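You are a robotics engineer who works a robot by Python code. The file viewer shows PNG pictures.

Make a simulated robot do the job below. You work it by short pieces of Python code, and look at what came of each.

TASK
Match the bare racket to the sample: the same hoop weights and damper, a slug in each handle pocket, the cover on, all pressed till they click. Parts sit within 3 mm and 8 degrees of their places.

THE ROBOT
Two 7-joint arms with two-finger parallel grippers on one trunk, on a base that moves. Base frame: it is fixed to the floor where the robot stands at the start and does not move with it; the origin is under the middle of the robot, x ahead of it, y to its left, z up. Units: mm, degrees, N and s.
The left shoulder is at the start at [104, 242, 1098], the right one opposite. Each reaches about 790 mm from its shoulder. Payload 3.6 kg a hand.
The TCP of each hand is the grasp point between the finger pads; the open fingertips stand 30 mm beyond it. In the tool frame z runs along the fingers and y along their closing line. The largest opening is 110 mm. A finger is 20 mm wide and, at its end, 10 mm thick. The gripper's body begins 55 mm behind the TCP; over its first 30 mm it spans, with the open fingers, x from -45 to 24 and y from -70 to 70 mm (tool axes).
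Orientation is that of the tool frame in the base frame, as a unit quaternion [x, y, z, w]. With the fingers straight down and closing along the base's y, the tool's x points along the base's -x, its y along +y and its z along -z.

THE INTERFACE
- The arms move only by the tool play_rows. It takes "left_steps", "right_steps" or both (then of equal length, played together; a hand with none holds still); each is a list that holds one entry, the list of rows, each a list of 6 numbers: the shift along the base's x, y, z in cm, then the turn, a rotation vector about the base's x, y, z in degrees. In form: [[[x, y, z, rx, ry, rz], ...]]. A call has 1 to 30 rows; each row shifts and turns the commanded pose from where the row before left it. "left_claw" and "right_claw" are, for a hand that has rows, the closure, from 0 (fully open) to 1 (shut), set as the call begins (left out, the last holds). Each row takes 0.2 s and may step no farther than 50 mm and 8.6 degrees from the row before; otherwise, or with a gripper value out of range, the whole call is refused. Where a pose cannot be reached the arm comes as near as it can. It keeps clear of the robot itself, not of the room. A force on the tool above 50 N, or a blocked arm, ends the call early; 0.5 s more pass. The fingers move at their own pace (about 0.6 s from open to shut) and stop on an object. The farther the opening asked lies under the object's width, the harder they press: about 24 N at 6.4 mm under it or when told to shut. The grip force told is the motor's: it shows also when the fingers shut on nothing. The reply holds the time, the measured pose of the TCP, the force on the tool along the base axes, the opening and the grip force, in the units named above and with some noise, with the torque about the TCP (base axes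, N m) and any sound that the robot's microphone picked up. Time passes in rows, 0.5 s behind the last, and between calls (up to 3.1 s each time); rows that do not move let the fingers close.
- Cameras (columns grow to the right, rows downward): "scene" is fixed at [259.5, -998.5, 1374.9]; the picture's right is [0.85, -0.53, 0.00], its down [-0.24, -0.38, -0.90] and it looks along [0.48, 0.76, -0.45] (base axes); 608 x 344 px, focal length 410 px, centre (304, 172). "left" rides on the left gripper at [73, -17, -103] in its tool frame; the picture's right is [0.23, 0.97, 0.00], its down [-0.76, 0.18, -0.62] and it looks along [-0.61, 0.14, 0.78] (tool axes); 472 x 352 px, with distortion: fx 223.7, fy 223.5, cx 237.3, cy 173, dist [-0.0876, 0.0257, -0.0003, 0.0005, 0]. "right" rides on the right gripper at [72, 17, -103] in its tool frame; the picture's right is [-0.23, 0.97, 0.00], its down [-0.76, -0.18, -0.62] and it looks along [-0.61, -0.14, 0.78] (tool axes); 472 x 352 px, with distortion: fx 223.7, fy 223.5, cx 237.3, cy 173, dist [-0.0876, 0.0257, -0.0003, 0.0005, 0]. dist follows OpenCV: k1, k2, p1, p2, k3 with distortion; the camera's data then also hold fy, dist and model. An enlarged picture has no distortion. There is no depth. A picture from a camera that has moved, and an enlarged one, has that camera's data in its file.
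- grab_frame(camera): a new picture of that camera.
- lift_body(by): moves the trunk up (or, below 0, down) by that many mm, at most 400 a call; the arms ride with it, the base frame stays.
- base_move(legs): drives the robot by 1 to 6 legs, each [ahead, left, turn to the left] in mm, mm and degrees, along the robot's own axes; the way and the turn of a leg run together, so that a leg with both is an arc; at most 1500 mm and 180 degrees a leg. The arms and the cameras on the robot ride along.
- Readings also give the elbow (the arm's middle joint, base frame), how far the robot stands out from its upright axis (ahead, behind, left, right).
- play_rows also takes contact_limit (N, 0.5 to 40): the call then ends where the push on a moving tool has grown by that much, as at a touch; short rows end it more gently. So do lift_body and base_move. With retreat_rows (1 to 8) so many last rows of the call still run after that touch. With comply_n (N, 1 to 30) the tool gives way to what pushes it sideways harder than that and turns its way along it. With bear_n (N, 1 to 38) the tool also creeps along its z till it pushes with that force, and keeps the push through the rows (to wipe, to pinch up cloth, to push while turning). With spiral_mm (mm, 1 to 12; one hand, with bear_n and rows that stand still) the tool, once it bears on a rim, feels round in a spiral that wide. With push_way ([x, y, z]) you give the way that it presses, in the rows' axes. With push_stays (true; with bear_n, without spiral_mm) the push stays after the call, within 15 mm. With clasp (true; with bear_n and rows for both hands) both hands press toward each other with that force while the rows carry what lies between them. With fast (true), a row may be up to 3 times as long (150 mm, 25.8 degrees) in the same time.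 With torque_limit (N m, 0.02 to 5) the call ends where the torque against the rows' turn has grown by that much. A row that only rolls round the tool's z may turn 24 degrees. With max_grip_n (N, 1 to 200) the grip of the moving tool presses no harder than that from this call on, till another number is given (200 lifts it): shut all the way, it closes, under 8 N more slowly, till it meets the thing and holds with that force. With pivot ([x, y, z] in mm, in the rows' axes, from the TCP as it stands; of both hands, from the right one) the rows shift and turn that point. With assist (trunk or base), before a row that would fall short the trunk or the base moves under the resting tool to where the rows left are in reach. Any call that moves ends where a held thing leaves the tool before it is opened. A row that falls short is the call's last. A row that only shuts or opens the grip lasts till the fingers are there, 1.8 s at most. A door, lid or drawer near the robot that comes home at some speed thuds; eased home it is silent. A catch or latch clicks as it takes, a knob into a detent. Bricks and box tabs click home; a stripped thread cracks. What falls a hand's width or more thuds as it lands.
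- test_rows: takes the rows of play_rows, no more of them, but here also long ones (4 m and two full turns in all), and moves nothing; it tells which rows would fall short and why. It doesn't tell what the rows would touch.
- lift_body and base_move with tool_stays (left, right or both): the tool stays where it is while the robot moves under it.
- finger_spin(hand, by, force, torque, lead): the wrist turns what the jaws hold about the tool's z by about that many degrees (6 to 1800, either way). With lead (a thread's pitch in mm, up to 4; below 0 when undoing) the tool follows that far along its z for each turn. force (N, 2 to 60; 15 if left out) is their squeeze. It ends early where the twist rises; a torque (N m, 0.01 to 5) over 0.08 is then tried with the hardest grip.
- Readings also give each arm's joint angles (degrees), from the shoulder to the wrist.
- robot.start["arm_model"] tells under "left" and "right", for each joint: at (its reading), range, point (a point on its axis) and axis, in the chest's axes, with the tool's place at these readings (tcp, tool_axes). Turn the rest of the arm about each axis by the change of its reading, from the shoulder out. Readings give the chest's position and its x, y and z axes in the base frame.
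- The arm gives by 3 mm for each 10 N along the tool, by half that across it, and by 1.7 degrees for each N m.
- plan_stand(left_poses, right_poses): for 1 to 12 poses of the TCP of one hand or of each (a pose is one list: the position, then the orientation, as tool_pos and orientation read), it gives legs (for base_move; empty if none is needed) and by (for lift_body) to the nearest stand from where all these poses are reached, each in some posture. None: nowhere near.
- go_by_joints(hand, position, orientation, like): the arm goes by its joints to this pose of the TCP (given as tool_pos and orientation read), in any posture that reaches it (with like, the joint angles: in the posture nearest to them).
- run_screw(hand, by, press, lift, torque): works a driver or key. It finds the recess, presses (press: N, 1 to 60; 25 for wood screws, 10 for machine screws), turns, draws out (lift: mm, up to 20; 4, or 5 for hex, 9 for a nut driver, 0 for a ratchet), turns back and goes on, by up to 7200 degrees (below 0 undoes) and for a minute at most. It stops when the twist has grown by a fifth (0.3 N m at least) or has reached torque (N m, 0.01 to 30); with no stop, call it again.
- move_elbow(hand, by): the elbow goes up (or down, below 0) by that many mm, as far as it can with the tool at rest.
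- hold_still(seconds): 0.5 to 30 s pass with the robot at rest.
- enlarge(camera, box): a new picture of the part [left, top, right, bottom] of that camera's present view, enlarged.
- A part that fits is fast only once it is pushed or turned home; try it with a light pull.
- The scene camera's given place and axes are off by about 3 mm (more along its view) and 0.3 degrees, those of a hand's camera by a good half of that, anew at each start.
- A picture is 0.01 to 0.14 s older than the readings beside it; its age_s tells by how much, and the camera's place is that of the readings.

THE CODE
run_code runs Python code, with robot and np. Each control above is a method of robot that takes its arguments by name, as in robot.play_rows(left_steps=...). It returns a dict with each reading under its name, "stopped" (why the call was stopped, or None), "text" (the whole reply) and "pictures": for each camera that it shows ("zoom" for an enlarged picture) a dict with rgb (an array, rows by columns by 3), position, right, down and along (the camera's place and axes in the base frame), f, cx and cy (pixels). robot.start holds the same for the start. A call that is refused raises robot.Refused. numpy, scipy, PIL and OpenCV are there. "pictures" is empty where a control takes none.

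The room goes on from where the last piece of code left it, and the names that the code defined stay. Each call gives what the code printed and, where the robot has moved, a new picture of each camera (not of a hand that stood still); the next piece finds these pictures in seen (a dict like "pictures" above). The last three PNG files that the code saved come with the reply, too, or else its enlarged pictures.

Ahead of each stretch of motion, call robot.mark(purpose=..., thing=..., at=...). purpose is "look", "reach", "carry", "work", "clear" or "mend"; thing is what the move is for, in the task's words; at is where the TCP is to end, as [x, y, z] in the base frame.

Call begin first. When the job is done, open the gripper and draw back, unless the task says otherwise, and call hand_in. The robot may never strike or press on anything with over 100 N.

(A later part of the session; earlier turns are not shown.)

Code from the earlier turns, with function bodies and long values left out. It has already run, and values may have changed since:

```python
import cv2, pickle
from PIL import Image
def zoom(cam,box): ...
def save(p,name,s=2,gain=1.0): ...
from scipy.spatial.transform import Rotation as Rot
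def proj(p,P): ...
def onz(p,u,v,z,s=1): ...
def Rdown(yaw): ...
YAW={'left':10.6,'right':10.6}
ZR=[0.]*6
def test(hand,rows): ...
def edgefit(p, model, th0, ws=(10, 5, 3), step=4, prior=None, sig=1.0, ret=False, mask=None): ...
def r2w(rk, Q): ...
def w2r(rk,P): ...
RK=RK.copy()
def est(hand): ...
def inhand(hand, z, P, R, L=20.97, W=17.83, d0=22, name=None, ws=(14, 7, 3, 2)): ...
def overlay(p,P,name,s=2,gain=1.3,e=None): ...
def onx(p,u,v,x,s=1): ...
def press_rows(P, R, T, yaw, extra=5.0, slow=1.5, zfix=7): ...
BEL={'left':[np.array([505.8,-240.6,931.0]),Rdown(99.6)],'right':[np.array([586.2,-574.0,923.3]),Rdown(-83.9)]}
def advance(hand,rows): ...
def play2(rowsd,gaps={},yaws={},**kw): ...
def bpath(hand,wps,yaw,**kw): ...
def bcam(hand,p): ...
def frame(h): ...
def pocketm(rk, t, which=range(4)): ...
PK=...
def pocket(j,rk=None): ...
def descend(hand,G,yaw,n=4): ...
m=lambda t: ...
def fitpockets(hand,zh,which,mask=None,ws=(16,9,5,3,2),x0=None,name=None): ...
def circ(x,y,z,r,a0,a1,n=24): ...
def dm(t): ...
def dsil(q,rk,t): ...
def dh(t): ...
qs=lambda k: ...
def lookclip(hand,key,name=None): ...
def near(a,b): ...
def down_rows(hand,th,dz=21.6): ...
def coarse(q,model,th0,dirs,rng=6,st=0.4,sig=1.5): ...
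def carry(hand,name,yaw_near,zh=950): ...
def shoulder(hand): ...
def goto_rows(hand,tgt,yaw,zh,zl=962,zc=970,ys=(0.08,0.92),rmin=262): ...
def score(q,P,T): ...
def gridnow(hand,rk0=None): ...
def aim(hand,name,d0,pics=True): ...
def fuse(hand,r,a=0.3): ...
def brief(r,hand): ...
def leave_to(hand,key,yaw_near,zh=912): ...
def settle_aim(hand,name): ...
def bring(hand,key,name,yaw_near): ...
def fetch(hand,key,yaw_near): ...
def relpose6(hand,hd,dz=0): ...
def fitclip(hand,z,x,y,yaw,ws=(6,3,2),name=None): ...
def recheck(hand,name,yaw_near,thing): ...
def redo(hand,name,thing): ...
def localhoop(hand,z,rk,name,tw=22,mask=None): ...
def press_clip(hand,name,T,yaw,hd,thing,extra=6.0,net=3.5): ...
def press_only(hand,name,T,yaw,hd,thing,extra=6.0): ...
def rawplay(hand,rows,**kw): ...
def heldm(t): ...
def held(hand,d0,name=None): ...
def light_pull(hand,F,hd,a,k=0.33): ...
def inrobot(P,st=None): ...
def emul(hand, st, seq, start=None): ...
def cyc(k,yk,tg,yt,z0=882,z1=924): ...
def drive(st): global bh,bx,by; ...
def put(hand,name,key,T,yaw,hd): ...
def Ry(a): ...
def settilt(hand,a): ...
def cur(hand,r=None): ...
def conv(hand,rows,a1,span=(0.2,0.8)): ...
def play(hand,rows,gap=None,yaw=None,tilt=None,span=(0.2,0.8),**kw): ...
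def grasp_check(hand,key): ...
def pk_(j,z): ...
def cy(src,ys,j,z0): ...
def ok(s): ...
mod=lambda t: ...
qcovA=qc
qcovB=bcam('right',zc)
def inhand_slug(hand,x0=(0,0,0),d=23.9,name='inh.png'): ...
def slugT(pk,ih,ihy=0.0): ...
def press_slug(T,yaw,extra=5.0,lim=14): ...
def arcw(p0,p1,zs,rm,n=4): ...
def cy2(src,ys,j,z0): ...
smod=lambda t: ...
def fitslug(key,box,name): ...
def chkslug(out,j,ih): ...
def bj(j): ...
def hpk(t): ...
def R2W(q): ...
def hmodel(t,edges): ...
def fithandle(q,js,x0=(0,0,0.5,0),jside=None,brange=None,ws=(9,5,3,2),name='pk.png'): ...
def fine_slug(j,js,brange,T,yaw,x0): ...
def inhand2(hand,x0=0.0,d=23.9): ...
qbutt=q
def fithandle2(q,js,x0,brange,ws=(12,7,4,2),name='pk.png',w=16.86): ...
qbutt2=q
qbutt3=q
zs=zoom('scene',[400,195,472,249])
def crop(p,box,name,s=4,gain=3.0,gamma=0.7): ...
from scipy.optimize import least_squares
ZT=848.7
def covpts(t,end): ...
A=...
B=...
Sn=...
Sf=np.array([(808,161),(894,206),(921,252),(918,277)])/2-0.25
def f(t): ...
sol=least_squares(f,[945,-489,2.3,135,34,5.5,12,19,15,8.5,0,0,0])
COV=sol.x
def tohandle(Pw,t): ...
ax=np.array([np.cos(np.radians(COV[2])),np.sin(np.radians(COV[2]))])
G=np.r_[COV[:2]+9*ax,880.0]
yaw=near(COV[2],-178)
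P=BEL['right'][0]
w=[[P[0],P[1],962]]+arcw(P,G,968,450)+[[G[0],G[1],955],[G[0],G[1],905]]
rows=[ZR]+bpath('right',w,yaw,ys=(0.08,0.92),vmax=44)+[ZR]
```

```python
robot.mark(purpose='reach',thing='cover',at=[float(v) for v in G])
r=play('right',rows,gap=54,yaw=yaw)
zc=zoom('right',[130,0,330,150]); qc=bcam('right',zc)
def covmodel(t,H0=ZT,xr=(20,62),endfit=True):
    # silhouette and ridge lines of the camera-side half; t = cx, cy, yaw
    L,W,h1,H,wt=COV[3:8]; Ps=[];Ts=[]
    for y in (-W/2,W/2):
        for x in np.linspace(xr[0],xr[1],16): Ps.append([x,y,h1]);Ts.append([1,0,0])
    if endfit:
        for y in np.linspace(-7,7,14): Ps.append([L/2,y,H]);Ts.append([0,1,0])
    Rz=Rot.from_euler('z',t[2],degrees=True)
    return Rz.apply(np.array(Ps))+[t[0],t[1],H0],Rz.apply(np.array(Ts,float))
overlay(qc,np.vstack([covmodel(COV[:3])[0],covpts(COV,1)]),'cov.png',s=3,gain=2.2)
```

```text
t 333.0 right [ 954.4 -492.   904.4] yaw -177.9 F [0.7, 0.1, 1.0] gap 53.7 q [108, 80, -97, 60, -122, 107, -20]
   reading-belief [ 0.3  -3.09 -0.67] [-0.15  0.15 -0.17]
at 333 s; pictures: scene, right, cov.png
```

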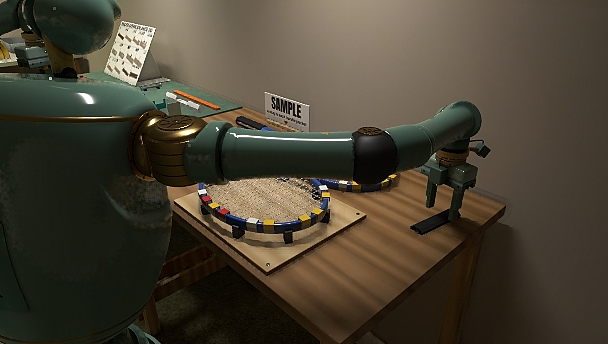

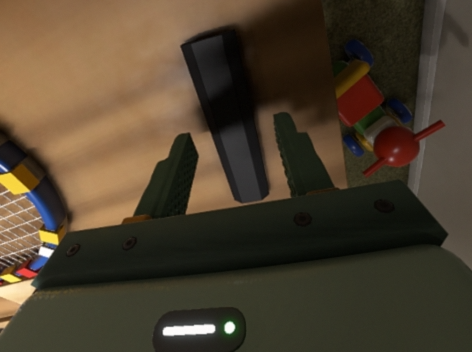

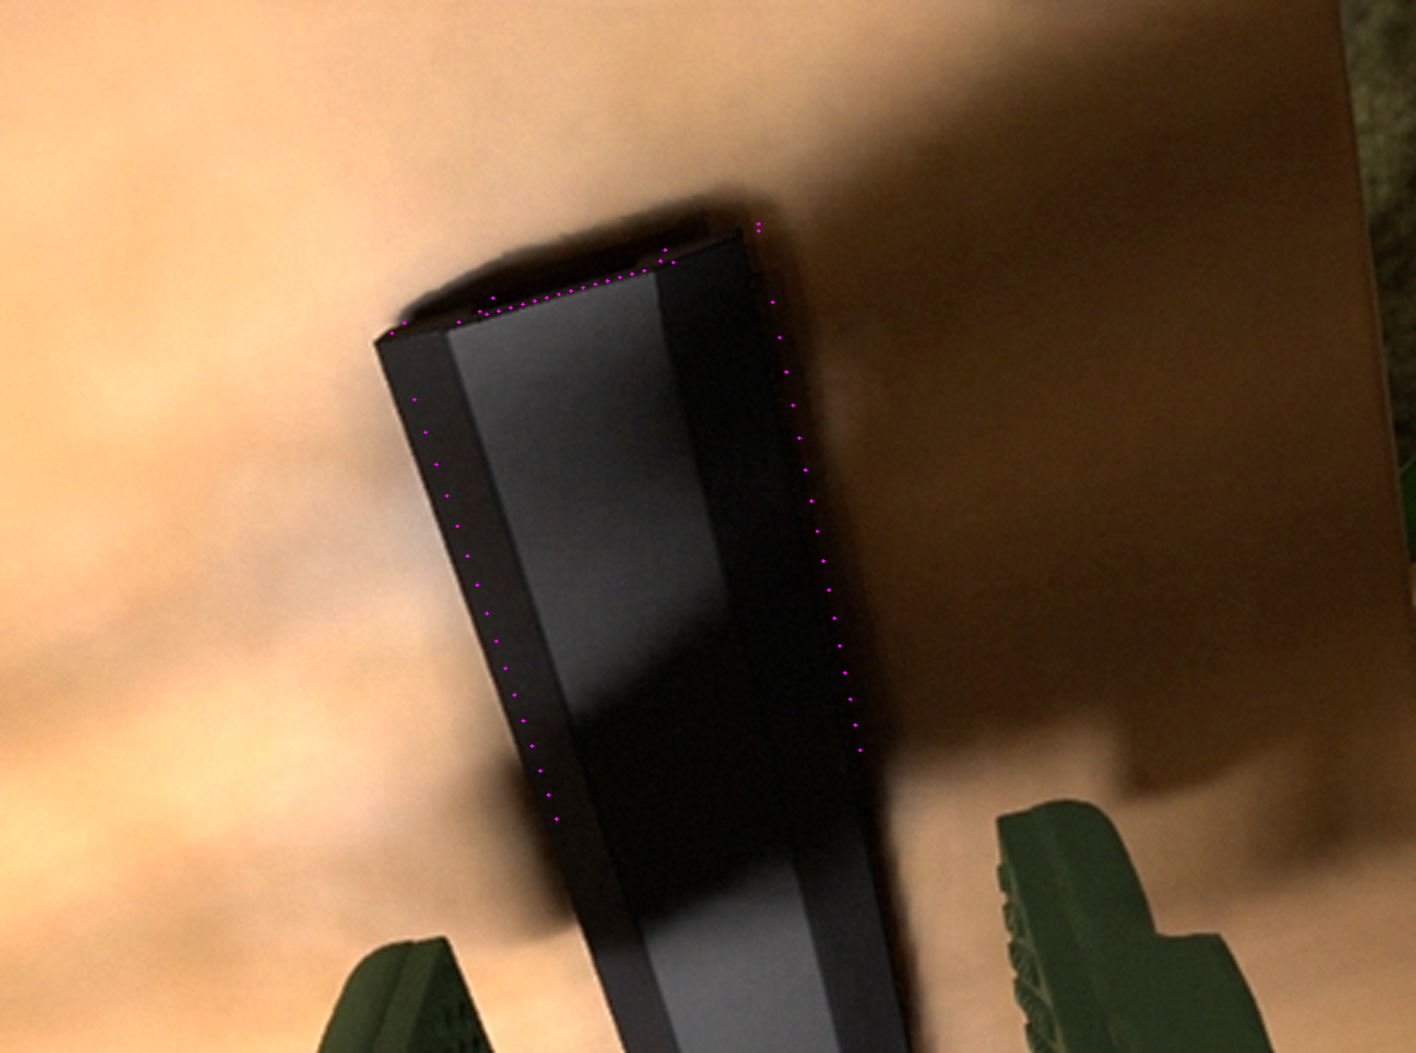

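```python
def covmodel2(t,H0,xr=(35,62),far=False):
    L,W,h1,H,wt=COV[3:8]; Ps=[];Ts=[]
    xs=list(np.linspace(xr[0],xr[1],12))+list(np.linspace(-60,5,12) if far else [])
    for y,z in ((W/2,h1),(wt/2,H),(-wt/2,H)):
        for x in xs: Ps.append([x,y,z]);Ts.append([1,0,0])
    for y in np.linspace(-7,7,14): Ps.append([L/2,y,H]);Ts.append([0,1,0])
    Rz=Rot.from_euler('z',t[2],degrees=True)
    return Rz.apply(np.array(Ps))+[t[0],t[1],H0],Rz.apply(np.array(Ts,float))
zc=zoom('right',[90,0,390,224]); qc=bcam('right',zc)
qg=dict(qc); qg['rgb']=(255*(np.clip(qc['rgb']/255.*1.5,0,1)**0.5)).astype(np.uint8)
res=edgefit(qg,lambda t:covmodel2(t,ZT,far=True),COV[:3]+[-0.5,1.5,0],ws=(5,3,2),ret=True)
print(res[0],res[1]['med'],res[1]['n'],res[1]['N'],BEL['right'][0])
tt=COV.copy(); tt[:3]=res[0]
overlay(qg,np.vstack([covmodel2(res[0],ZT,far=True)[0],covpts(tt,1),covpts(tt,-1)[1:5]]),'cov.png',s=3,gain=1.0)
```

```text
[ 945.57 -488.62    2.7 ] 0.4356132038543073 86 86 [ 954.73 -490.52  904.8 ]
at 333 s; pictures: cov.png
```

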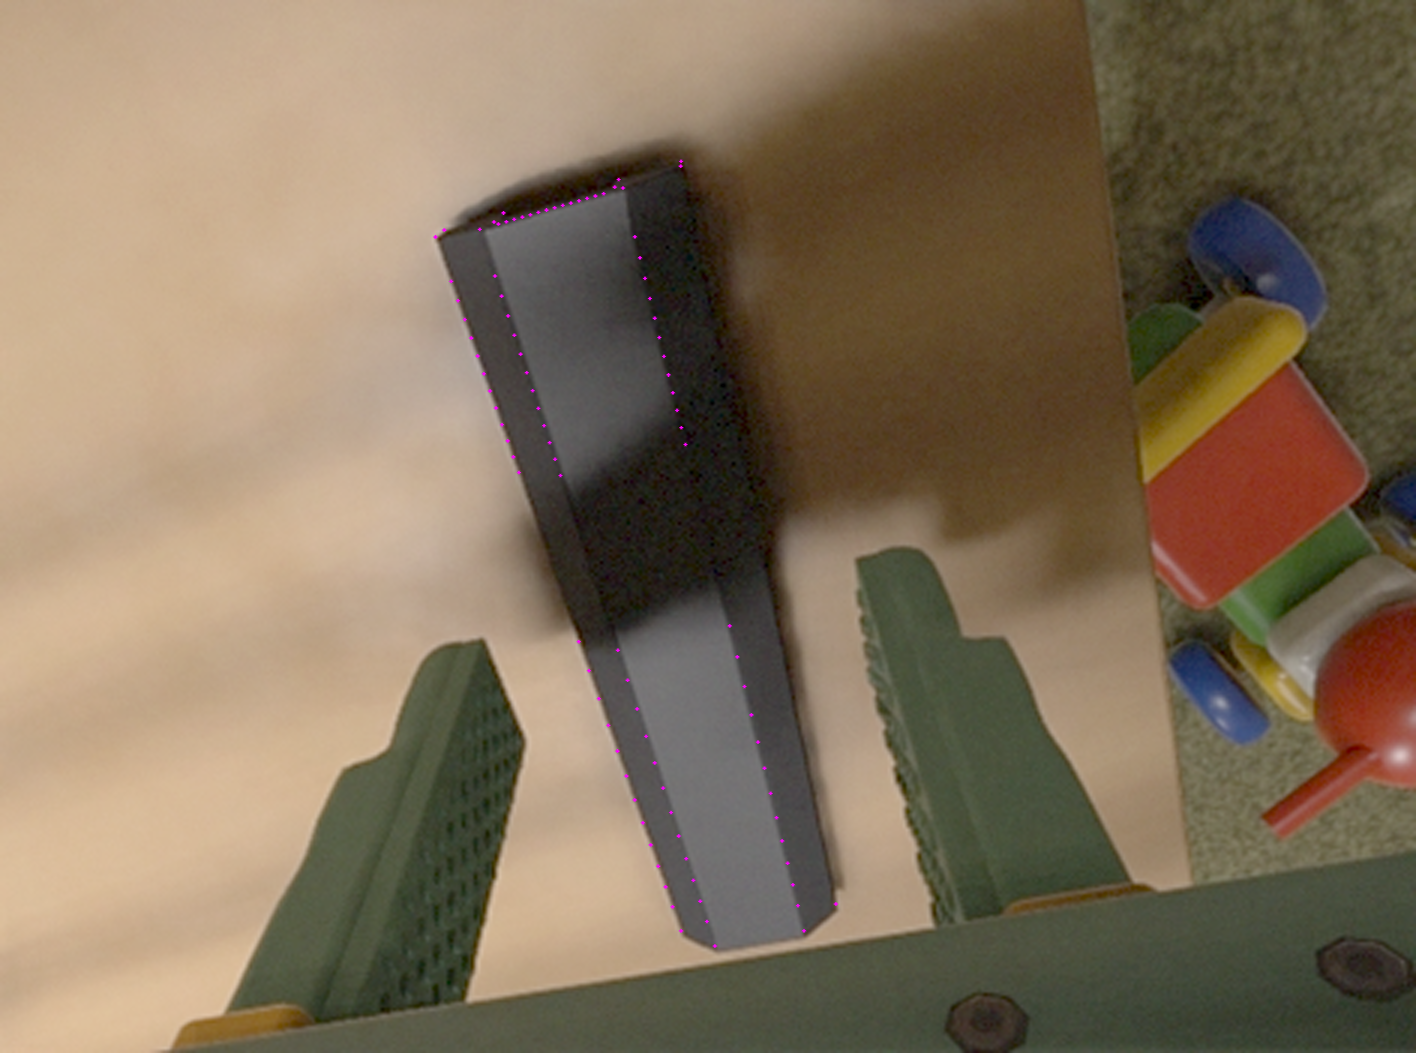

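```python
c=res[0]; ax=np.array([np.cos(np.radians(c[2])),np.sin(np.radians(c[2]))])
G=np.r_[c[:2]+9*ax+[0,-0.6],880.2]; yaw=near(c[2]-0.1,-178)
robot.mark(purpose='reach',thing='cover',at=[float(v) for v in G])
P,R=BEL['right']; D=(G-P)/10; dr=(Rdown(yaw)*R.inv()).as_rotvec(degrees=True)
rows=[[D[0]*.5,D[1]*.5,D[2]*.3]+list(dr/2),[D[0]*.5,D[1]*.5,D[2]*.35]+list(dr/2),[0,0,D[2]*.22,0,0,0],[0,0,D[2]*.13,0,0,0]]
r=play('right',rows,yaw=yaw,contact_limit=6)
if not r['stopped']:
    r=play('right',[ZR]*3,gap=0)
    print(r['right_mean force'],r['right_torque'],r['right_grasp_force'])
z=zoom('right',[140,0,340,150]); save(z,'cov.png',s=2,gain=2.2)
```

```text
t 334.5 right [ 954.9 -488.8  879.7] yaw -177.5 F [-0.2, 0.1, 0.0] gap 53.7 q [104, 80, -97, 59, -118, 102, -17]
t 335.5 right [ 955.  -488.9  879.8] yaw -177.5 F [-1.0, 0.7, 0.6] gap 33.1 q [104, 80, -97, 59, -118, 102, -18]
[-0.01, 0.42, 0.47] [0.04, 0.03, -0.01] 23.8
at 336 s; pictures: scene, right, cov.png
```

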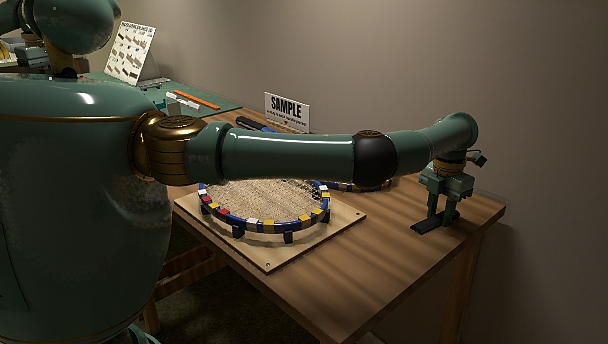

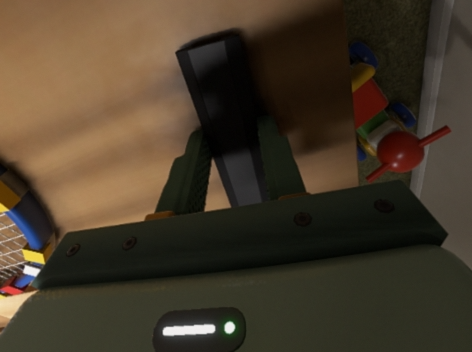

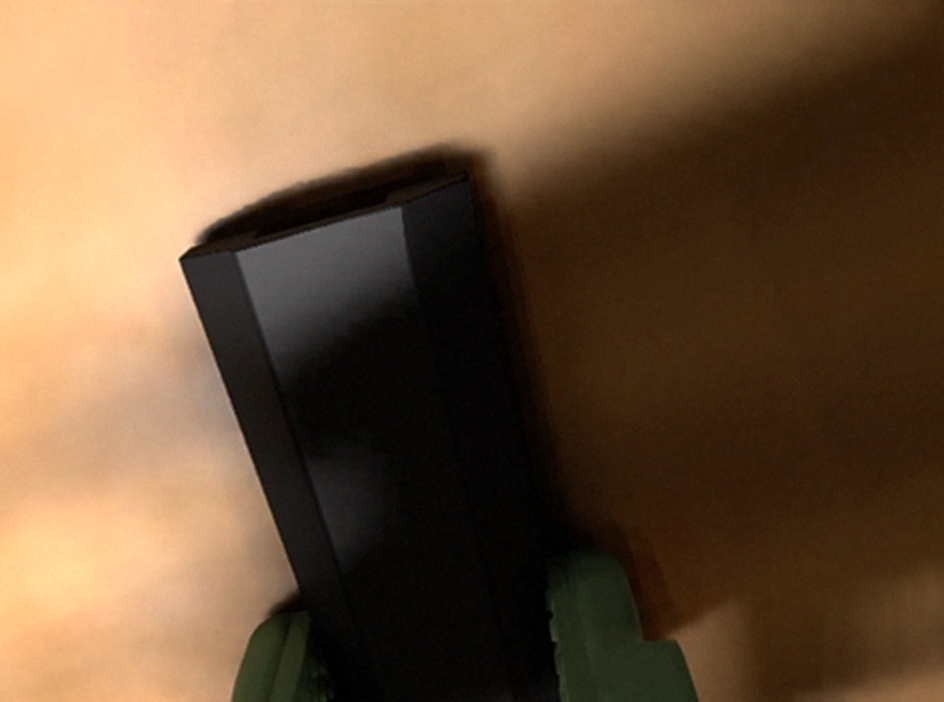

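```python
def toolcam(hand,z):
    P,R=BEL[hand]; q=bcam(hand,z); Y=Rdown(0)*R.inv()
    qq=dict(q); qq['position']=Y.apply(q['position']-P)
    for k in ('right','down','along'): qq[k]=Y.apply(q[k])
    return qq
def gam(q,g=1.5,p=0.5):
    o=dict(q); o['rgb']=(255*(np.clip(q['rgb']/255.*g,0,1)**p)).astype(np.uint8); return o
zin0=zoom('right',[90,0,390,224]); qin0=toolcam('right',zin0)
DZ=879.9-ZT
res=edgefit(gam(qin0),lambda t:covmodel2(t,-DZ,xr=(45,63),far=False),np.array([9,-0.2,180.]),ws=(5,3,2),ret=True)
print(res[0],res[1]['med'],res[1]['n'],res[1]['N'])
def covmodel3(t,H0):
    L,W,h1,H,wt=COV[3:8]; Ps=[];Ts=[]
    for x in list(np.linspace(28,64,16)): Ps.append([x,W/2,h1]);Ts.append([1,0,0])
    for y in (wt/2-0.3,-wt/2+0.3):
        for x in list(np.linspace(58,65,6))+list(np.linspace(-35,-5,10)): Ps.append([x,y,H]);Ts.append([1,0,0])
    for y in np.linspace(-7,7,14): Ps.append([L/2,y,H]);Ts.append([0,1,0])
    Rz=Rot.from_euler('z',t[2],degrees=True)
    return Rz.apply(np.array(Ps))+[t[0],t[1],H0],Rz.apply(np.array(Ts,float))
res=edgefit(gam(qin0),lambda t:covmodel3(t,-DZ),res[0],ws=(4,3,2),ret=True)
print(res[0],res[1]['med'],res[1]['n'],res[1]['N']); IHC=res[0]
overlay(gam(qin0),covmodel3(IHC,-DZ)[0],'cov.png',s=3,gain=1.0)
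# butt cap
def fromhandle(Q,t):
    c=pocket(2.5)[0]; Rz=Rot.from_euler('z',t[3],degrees=True)
    return Rz.apply(np.array(r2w(RK,np.array(Q)+[PK[0],0,PK[3]])).reshape(-1,3)-c)+c+np.array(t[:3])
def cappts(s):
    b0,b1,wt,H,wo,h=s
    return [[-wt,b1,H],[wt,b1,H],[wt,b0,H],[-wt,b0,H],[-wo,b1,h],[wo,b1,h],[wo,b0,h],[-wo,b0,h]]
U1=np.array([(394,287),(615,220),(640,360),(428,418),(299,296),(729,160),(756,316),(342,423)])/3-0.33
U3=np.array([(337,316),(578,243),(612,394),(378,454),(236,324),(704,178),(733,345),(286,460)])/3-0.33
def f(s): return np.r_[(proj(qbutt,fromhandle(cappts(s),[1.78,0.12,1.96,0.45]))-U1).ravel(),(proj(qbutt3,fromhandle(cappts(s),[1.55,0.39,-2.0,0.42]))-U3).ravel()]
sol=least_squares(f,[499.4,510,9,13,18.5,5]); CAP=sol.x; print(CAP,np.abs(sol.fun).max(),sol.fun.std())
```

```text
[  9.35   0.13 180.59] 0.31653523593921223 50 50
[  9.34  -0.06 180.23] 0.1924199074599038 62 62
[498.96 508.79   8.96  10.9   18.51   1.36] 4.140691784415246 1.4643390188379437
at 336 s; pictures: cov.png
```

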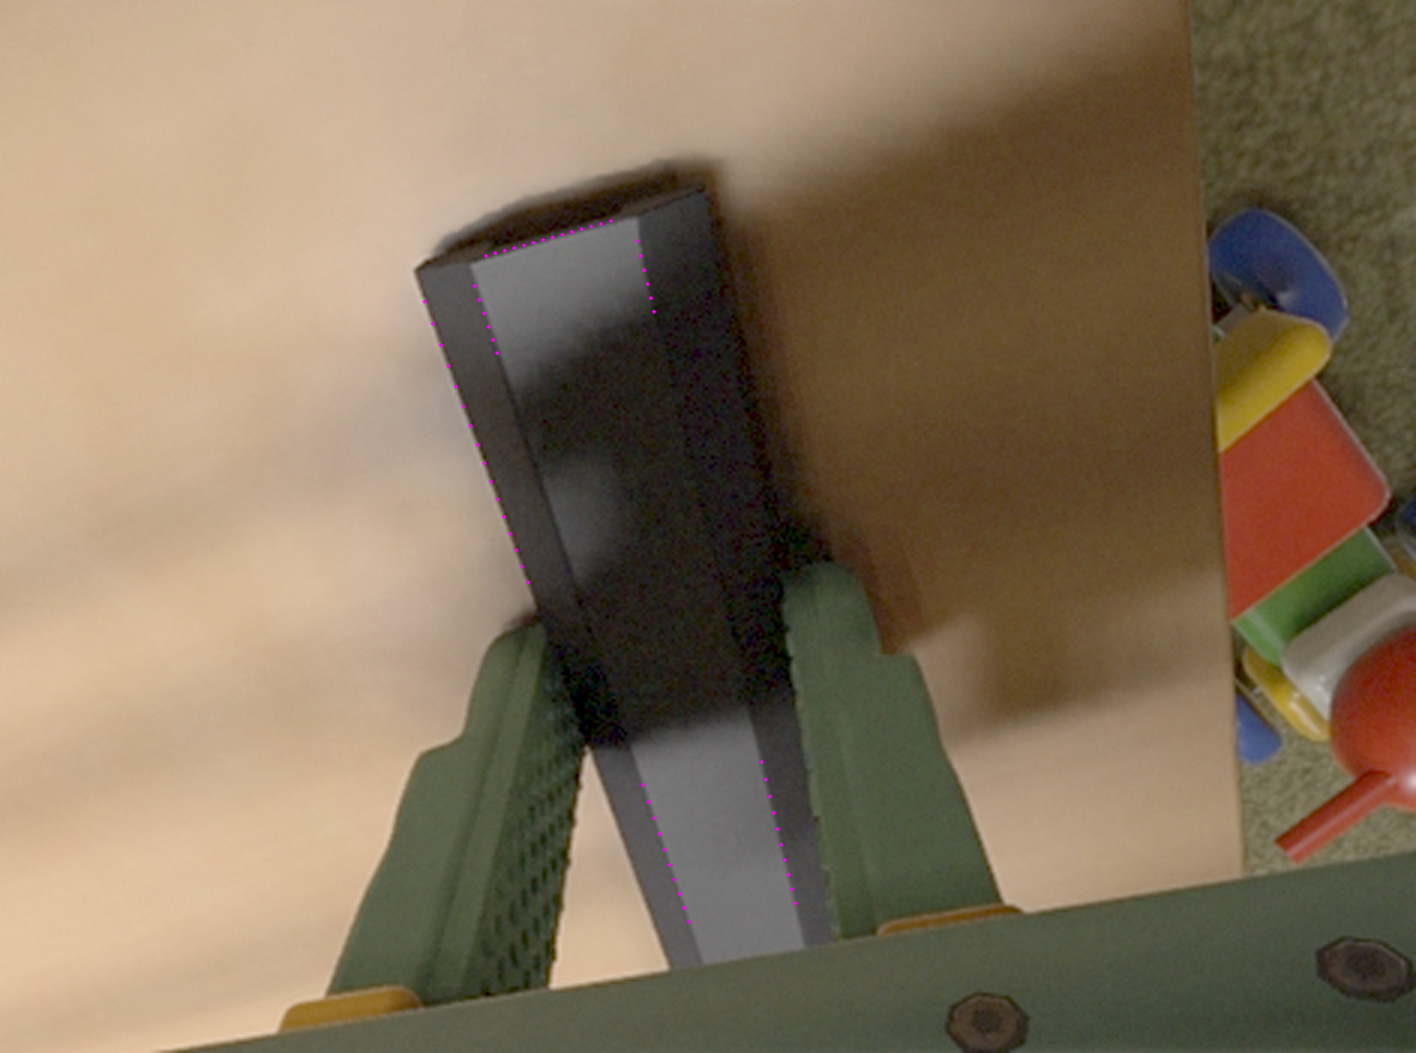

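```python
def capflat(s,H=13.5):
    b0,b1,wt,a=s; return [[a-wt,b1,H],[a+wt,b1,H],[a+wt,b0,H],[a-wt,b0,H]]
def f(s): return np.r_[(proj(qbutt,fromhandle(capflat(s),[1.78,0.12,1.96,0.45]))-U1[:4]).ravel(),(proj(qbutt3,fromhandle(capflat(s),[1.55,0.39,-2.0,0.42]))-U3[:4]).ravel()]
sol=least_squares(f,[499.4,510,9,0]); CAP=sol.x; print(CAP,np.abs(sol.fun).max(),sol.fun.std())
def coverT(t,ihc):
    c=fromhandle([[0,bj(2.5),0]],t)[0]; yaw=near(pocket(2)[1]+t[3]-(ihc[2]-180),-79)
    return c+[0,0,DZ]-Rot.from_euler('z',yaw,degrees=True).apply([ihc[0],ihc[1],0]),yaw
T,yaw=coverT([0.3,0,0.8,0.2],IHC); print(T,yaw)
sh=shoulder('right'); P=BEL['right'][0]
w=[[P[0],P[1],950]]+arcw(P,T,970,470)+[[T[0],T[1],972],[T[0],T[1],951]]
rows=bpath('right',w,yaw,ys=(0.1,0.9),vmax=42)+[ZR]
print(len(rows),test('right',rows+[[0,0,-2.8,0,0,0]]))
print(np.round(P+np.cumsum(np.array(rows)[:,:3],0)*10,0)[[0,1,2,3,4,5,-6,-5,-4,-3,-2]])
robot.mark(purpose='carry',thing='cover',at=[float(v) for v in T])
r=play('right',rows,yaw=yaw)
zh=zoom('right',[140,0,300,120]); qh=bcam('right',zh); save(zh,'cov.png',s=3,gain=2.0)
```

```text
[499.48 508.62   8.78   0.43] 1.4866335872875993 0.7961981276509497
[548.72 212.59 929.43] -78.85584561068481
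28 every row is in reach
[[ 955. -489.  888.]
 [ 955. -489.  902.]
 [ 955. -488.  922.]
 [ 951. -475.  944.]
 [ 944. -445.  954.]
 [ 935. -408.  958.]
 [ 589.  174.  972.]
 [ 570.  192.  971.]
 [ 555.  206.  968.]
 [ 549.  212.  959.]
 [ 549.  213.  951.]]
t 341.3 right [549.1 214.3 951.2] yaw -78.9 F [0.1, 0.7, -0.2] gap 33.1 q [111, -20, -95, 42, -114, 110, -38]
at 341 s; pictures: scene, right, cov.png
```

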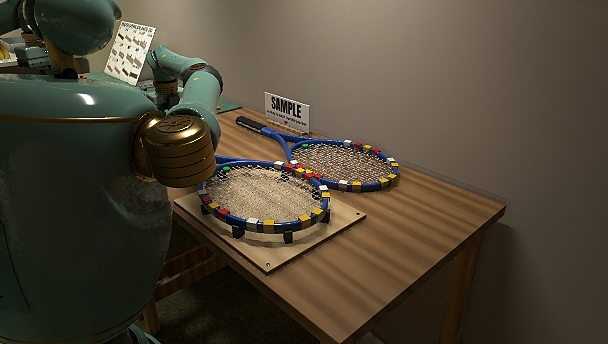

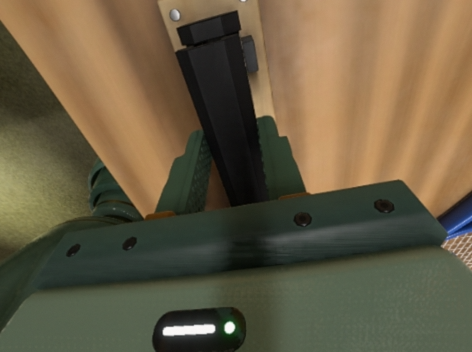

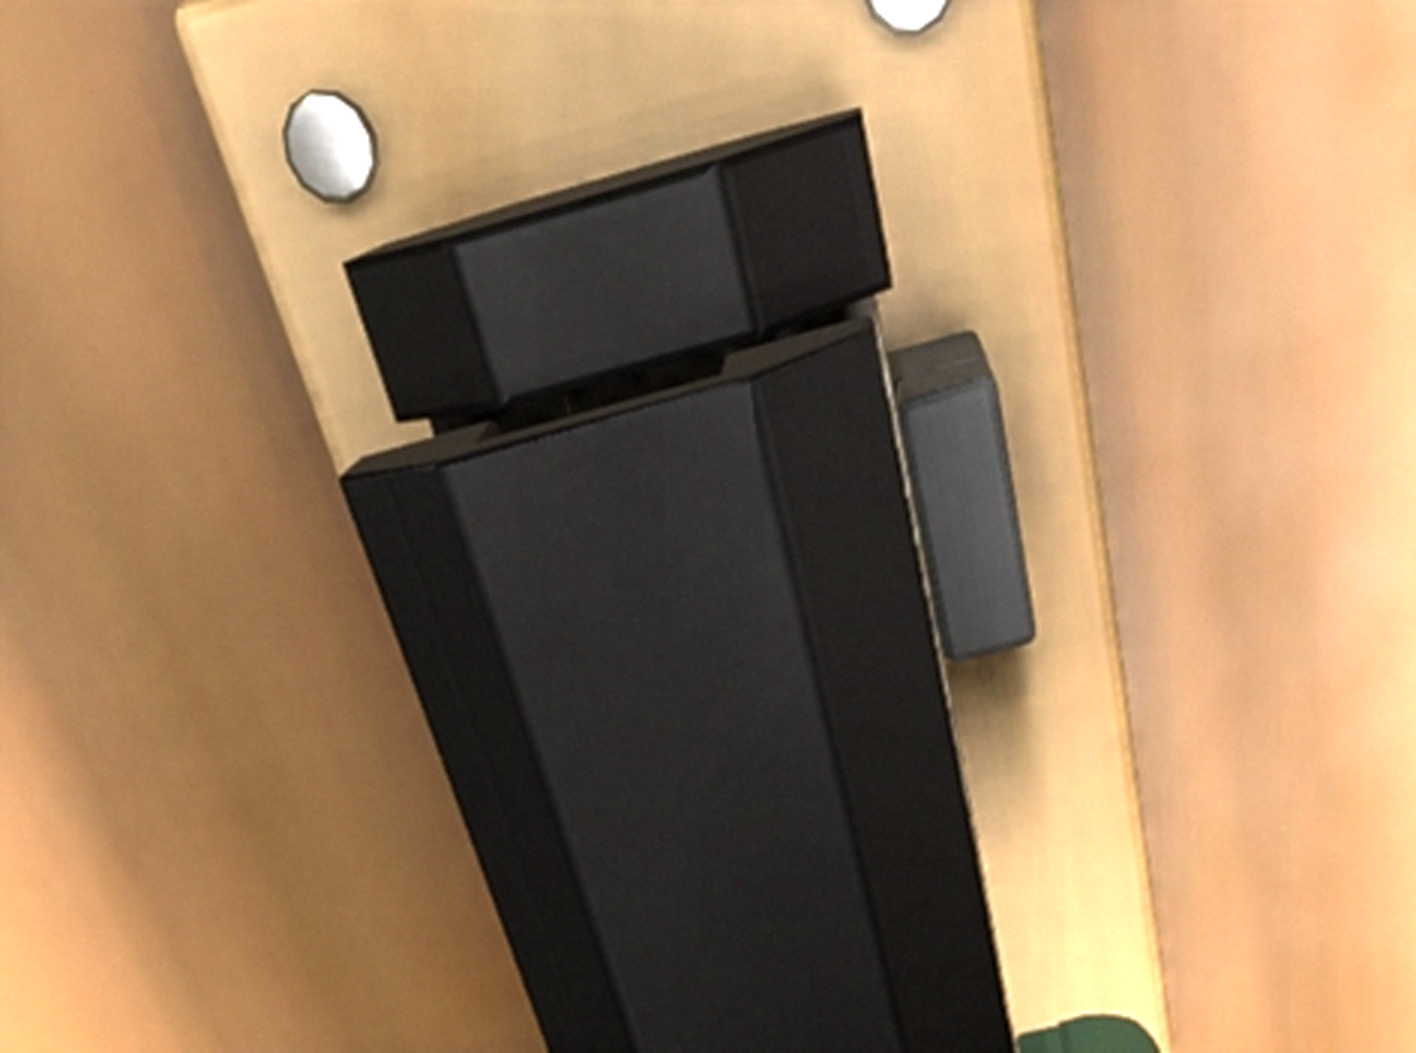

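```python
def capmodel(t):
    b0,b1,wt,a=CAP; H=13.5; Q=[];Tt=[]
    for b in (b0,b1):
        for x in np.linspace(-6.5,6.5,10): Q.append([a+x,b,H]);Tt.append([1,0,0])
    for x in (-wt,wt):
        for b in np.linspace(b0+1.5,b1-1.5,8): Q.append([a+x,b,H]);Tt.append([0,1,0])
    Q=np.array(Q);Tt=np.array(Tt,float)
    Pn=fromhandle(Q,t); return Pn,fromhandle(Q+Tt,t)-Pn
# refine the cap's own lines on the earlier picture, the same way as they are fitted now
def capself(q_,t_):
    def m(s):
        global CAP
        CAP=np.array(s); return capmodel(np.array(t_))
    r_=edgefit(gam(q_,2.0),m,np.array([499.48,508.62,8.78,0.43]),ws=(3,2),ret=True); return r_[0],r_[1]['med']
c1=capself(qbutt,[1.78,0.12,1.96,0.45]); c2=capself(qbutt2,[1.0,0.5,2.43,0.36]); c3=capself(qbutt3,[1.55,0.39,-2.0,0.42]); print(c1,c2,c3)
CAP=(c1[0]+c2[0]+c3[0])/3
def measure_cover(t0,zfix,yawfix,name='cov.png'):
    zh=zoom('right',[150,0,280,97]); qh=bcam('right',zh)
    r_=edgefit(gam(qh,2.0),lambda s:capmodel(np.array([s[0],s[1],zfix,yawfix])),np.array(t0[:2],float),ws=(14,7,3,2),ret=True)
    t=np.r_[r_[0],zfix,yawfix]; print('handle',t,r_[1]['med'],r_[1]['n'],r_[1]['N'])
    zi=zoom('right',[90,0,390,224]); qi=toolcam('right',zi)
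    r2=edgefit(gam(qi,2.5),lambda s:covmodel3(s,-DZ),IHC,ws=(4,3,2),ret=True); print('in hand',r2[0],r2[1]['med'],r2[1]['n'])
    P=BEL['right'][0]; Rz=Rot.from_euler('z',YAW['right'],degrees=True)
    tt=COV.copy(); tt[:3]=r2[0]; cp=covpts(tt,1)-[0,0,ZT+DZ]
    pl=fromhandle([[16.86*s,b,0] for s in(-1,1) for b in np.linspace(455,498,15)],t)
    overlay(gam(qh,2.0),np.vstack([capmodel(t)[0],Rz.apply(cp)+P,Rz.apply(covmodel3(r2[0],-DZ)[0])+P,pl]),name,s=3,gain=1.0)
    T,yaw=coverT(t,r2[0]); print('T-P',T-P,'dyaw',yaw-YAW['right']); return t,r2[0],T,yaw
t_h,ihc,T,yaw=measure_cover([0.3,-1.0],1.6,0.35)
```

```text
(array([499.74, 508.41,   8.66,   0.41]), 0.0625014432858881) (array([499.7 , 508.35,   8.61,   0.25]), 0.06314508485867239) (array([499.67, 508.36,   8.64,   0.37]), 0.09398042571712481)
handle [0.8  0.48 1.6  0.35] 0.22605268790080907 26 36
in hand [  8.83  -0.15 180.14] 0.2209246962980634 59
T-P [  0.41  -0.47 -20.65] dyaw 0.2465163989517123
at 341 s; pictures: cov.png
```

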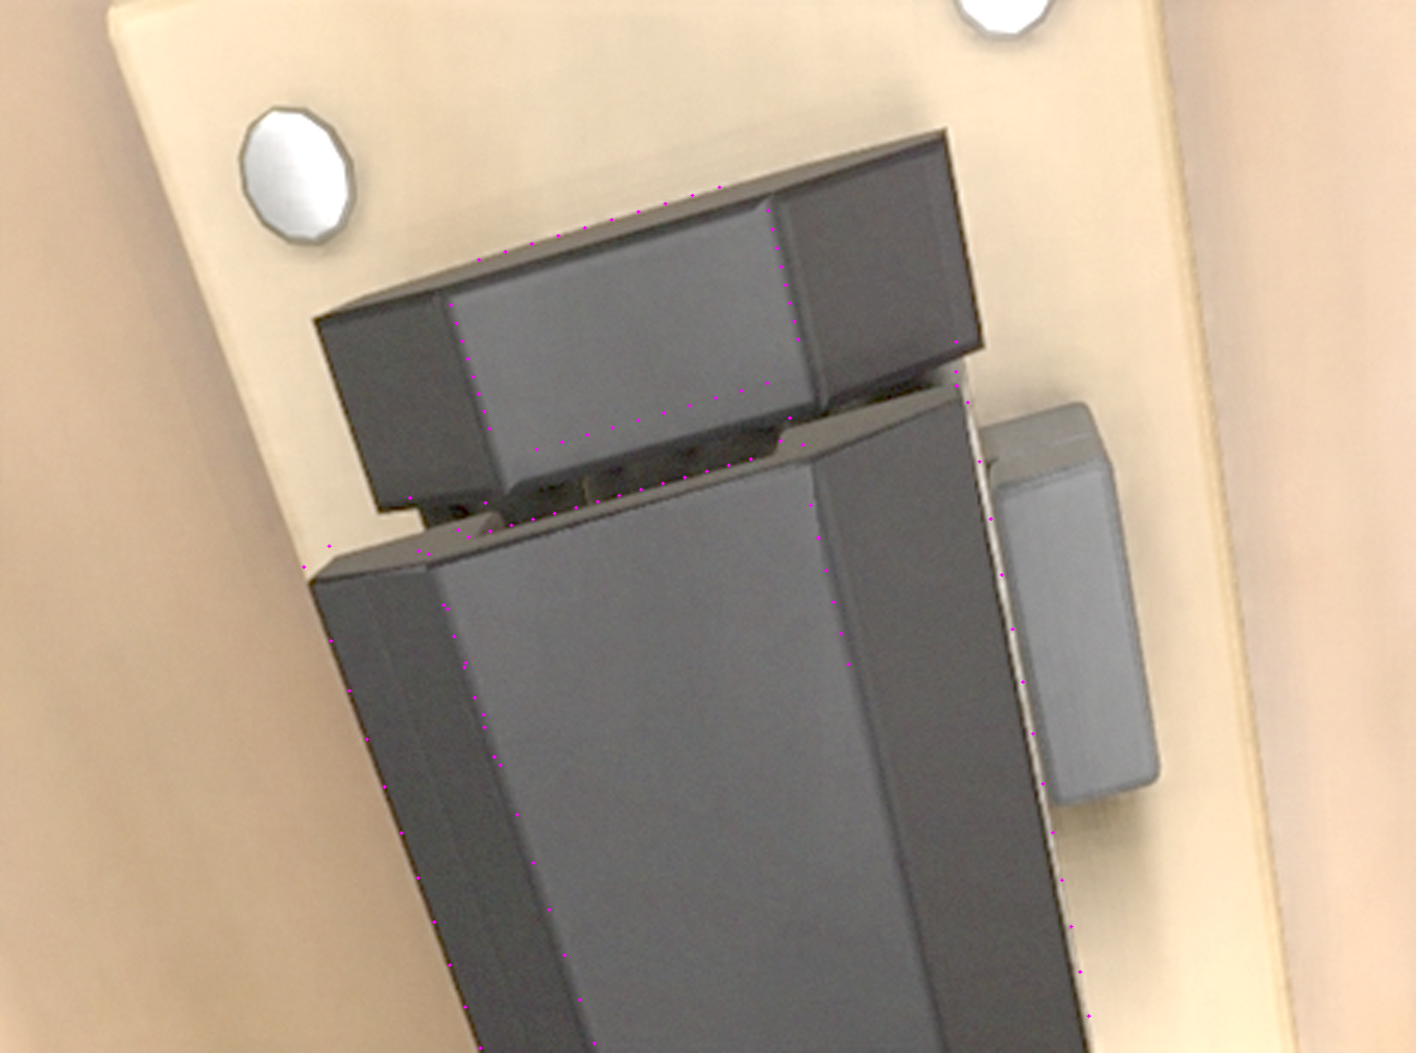

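```python
def measure_cover(t0,zfix,yawfix,name='cov.png',ws=(3,2,2),ih0=None):
    zh=zoom('right',[150,0,280,97]); qh=bcam('right',zh)
    r_=edgefit(gam(qh,1.0,1.0),lambda s:capmodel(np.array([s[0],s[1],zfix,yawfix])),np.array(t0[:2],float),ws=ws,ret=True)
    t=np.r_[r_[0],zfix,yawfix]; print('handle',t,r_[1]['med'],r_[1]['n'],r_[1]['N'])
    qi=toolcam('right',zh)
    def m(s):
        Pn,Tn=covmodel3(np.array([s[0],s[1],IHC[2]]),-DZ); k=Pn[:,0]<-12; return Pn[k],Tn[k]
    r2=edgefit(gam(qi,1.0,1.0),m,(IHC if ih0 is None else ih0)[:2],ws=(2,2),ret=True); ihc=np.r_[r2[0],IHC[2]]; print('in hand',ihc,r2[1]['med'],r2[1]['n'])
    P=BEL['right'][0]; Rz=Rot.from_euler('z',YAW['right'],degrees=True)
    tt=COV.copy(); tt[:3]=ihc; cp=covpts(tt,1)-[0,0,ZT+DZ]
    pl=fromhandle([[16.86*s,b,0] for s in(1,) for b in np.linspace(455,498,15)],t)
    overlay(gam(qh,2.0),np.vstack([capmodel(t)[0],Rz.apply(cp)+P,Rz.apply(covmodel3(ihc,-DZ)[0])+P,pl]),name,s=3,gain=1.0)
    T,yaw=coverT(t,ihc); print('T-P',T-P,'dyaw',yaw-YAW['right']); return t,ihc,T,yaw
t_h,ihc,T,yaw=measure_cover([1.05,-0.85],1.6,0.35)
```

```text
handle [ 1.04 -0.74  1.6   0.35] 0.19627369815062135 36 36
in hand [  9.31   0.03 180.23] 0.8378875160361221 27
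T-P [  0.4   -1.25 -20.65] dyaw 0.1500000000000341
at 341 s; pictures: cov.png
```

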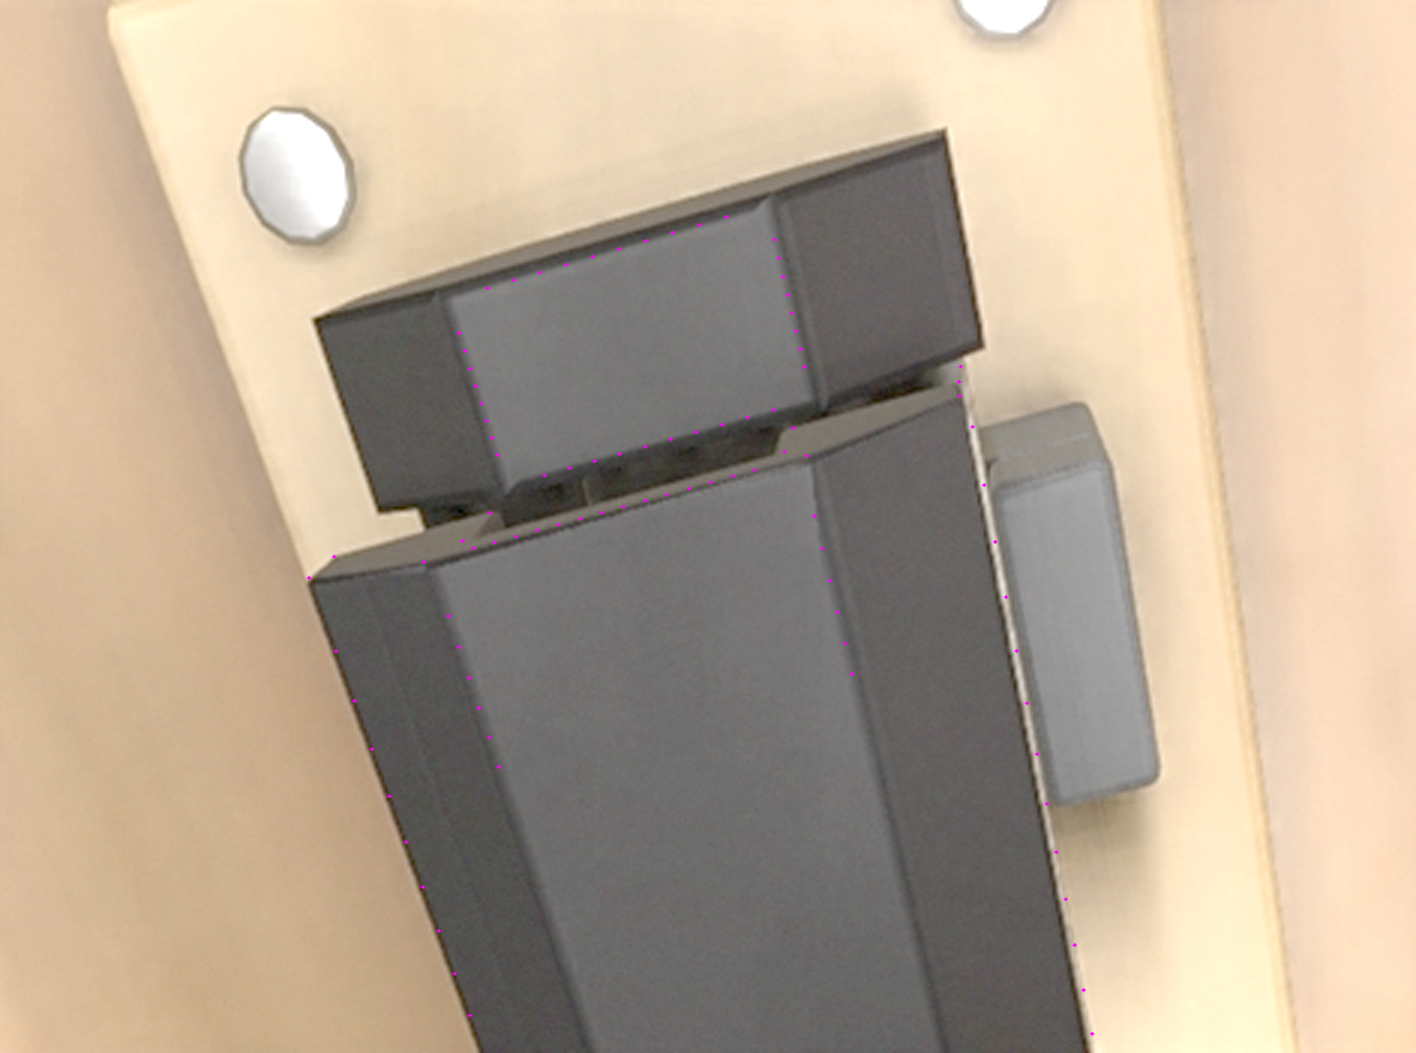

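```python
P,R=BEL['right']; H=T+[-0.1,0,15.0]; D=(H-P)/10; dr=(Rdown(yaw)*R.inv()).as_rotvec(degrees=True)
play('right',[[D[0],D[1],D[2]*0.5]+list(dr),[0,0,D[2]*0.5,0,0,0]],yaw=yaw)
t_h,ihc,T,yaw=measure_cover(t_h,1.6,0.35,ws=(5,3,2))
```

```text
t 342.1 right [549.5 212.7 943.9] yaw -78.9 F [-0.9, -0.7, 0.2] gap 33.1 q [111, -20, -95, 43, -115, 109, -37]
handle [ 1.39 -0.55  1.6   0.35] 0.12974014728333033 36 36
in hand [  9.31   0.02 180.23] 0.8960556317828303 25
T-P [  0.31  -0.14 -14.7 ] dyaw 0.0
at 342 s; pictures: scene, right, cov.png
```

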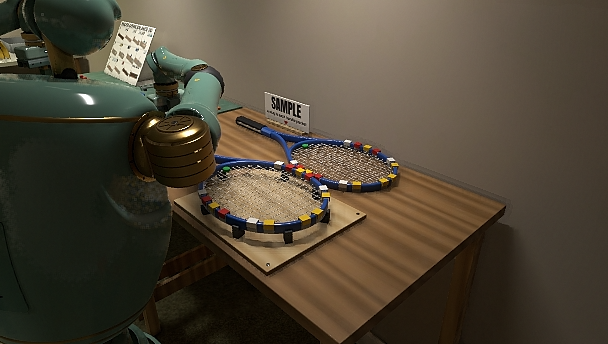

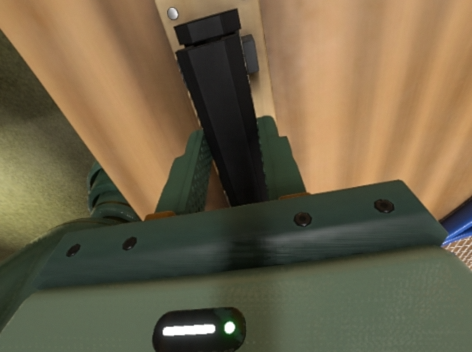

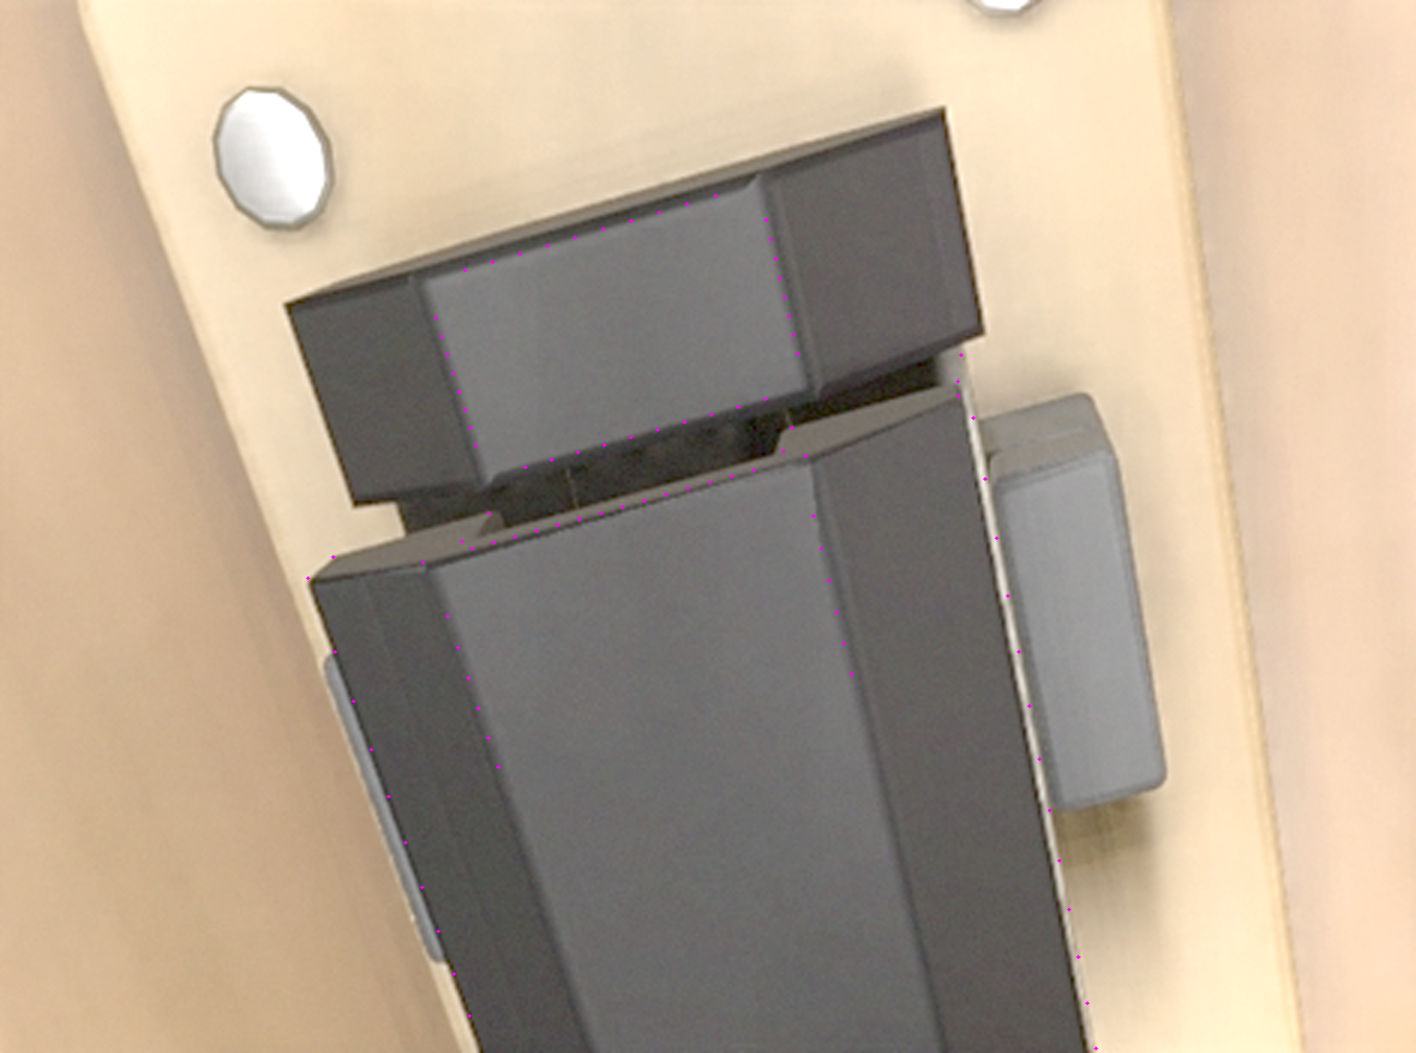

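```python
P,R=BEL['right']; D=T-P
robot.mark(purpose='carry',thing='cover',at=[float(v) for v in T])
rows=[[0.015,-0.015,-0.2,0,0,0]]+[[0,0,-0.3,0,0,0]]*3+[[0,0,-0.22,0,0,0]]*2
r=play('right',rows,contact_limit=5)
print(r['stopped'],[l for l in r['text'].split('\n') if 'heard' in l], BEL['right'][0],r['right_torque'])
t_h2,ihc,T2,yaw=measure_cover(t_h,1.6,0.35,ws=(5,3,2))
```

```text
t 343.6 right [549.4 213.6 930.1] yaw -78.9 F [-0.4, 0.3, 3.2] gap 33.1 q [109, -20, -96, 43, -115, 108, -36]
None [] [549.55 211.98 929.53] [-0.04, -0.09, -0.03]
handle [ 1.44 -0.4   1.6   0.35] 0.27494181256708905 36 36
Traceback (most recent call last):
  File "code147", line 7, in <module>
    t_h2,ihc,T2,yaw=measure_cover(t_h,1.6,0.35,ws=(5,3,2))
                    ~~~~~~~~~~~~~^^^^^^^^^^^^^^^^^^^^^^^^^
  File "code145", line 9, in measure_cover
    r2=edgefit(gam(qi,1.0,1.0),m,(IHC if ih0 is None else ih0)[:2],ws=(2,2),ret=True); ihc=np.r_[r2[0],IHC[2]]; print('in hand',ihc,r2[1]['med'],r2[1]['n'])
  File "code22", line 44, in edgefit
    f=least_squares(res,th,loss='cauchy',f_scale=max(0.4,w/5),x_scale=1.0); th=f.x
  File "code22", line 42, in res
    r=((proj(p,model(x)[0])-e)*n).sum(1)[ok]
        ~~~~~~~~~~~~~~~~~~~^~
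ValueError: operands could not be broadcast together with shapes (40,2) (42,2)
at 344 s; pictures: scene, right, 1326_zoom.png
```

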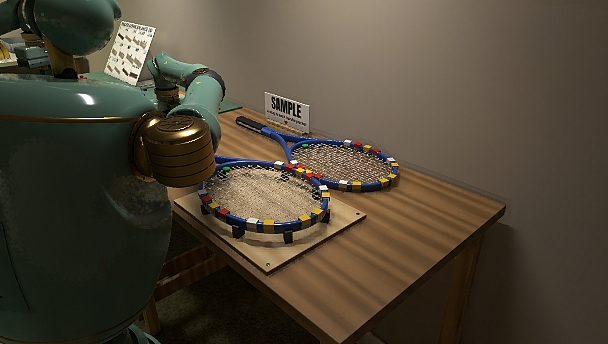

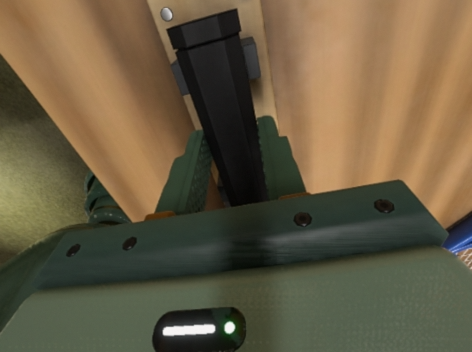

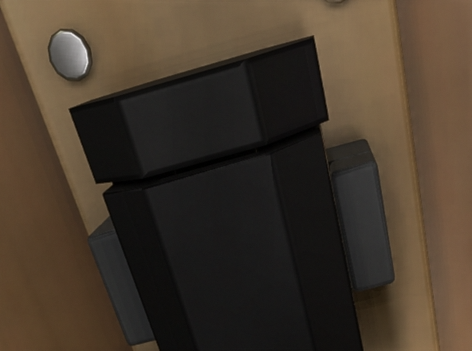

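```python
robot.mark(purpose='work',thing='cover',at=[float(T[0]),float(T[1]),928.6])
r=play('right',[[0,0,-0.15,0,0,0]]*5,contact_limit=24)
print(r['stopped'],[l for l in r['text'].split('\n') if 'heard' in l], BEL['right'][0],r['right_torque'])
zh=zoom('right',[150,0,280,97]); save(gam(zh,2.0),'cov.png',s=2)
```

```text
t 344.8 right [549.3 212.1 929. ] yaw -78.8 F [0.5, 3.3, 16.4] gap 33.1 q [109, -20, -96, 44, -115, 107, -36]
   >> heard: snap
None ['heard: snap'] [549.55 211.98 922.03] [-0.02, -0.18, 0.01]
at 345 s; pictures: scene, cov.png
```

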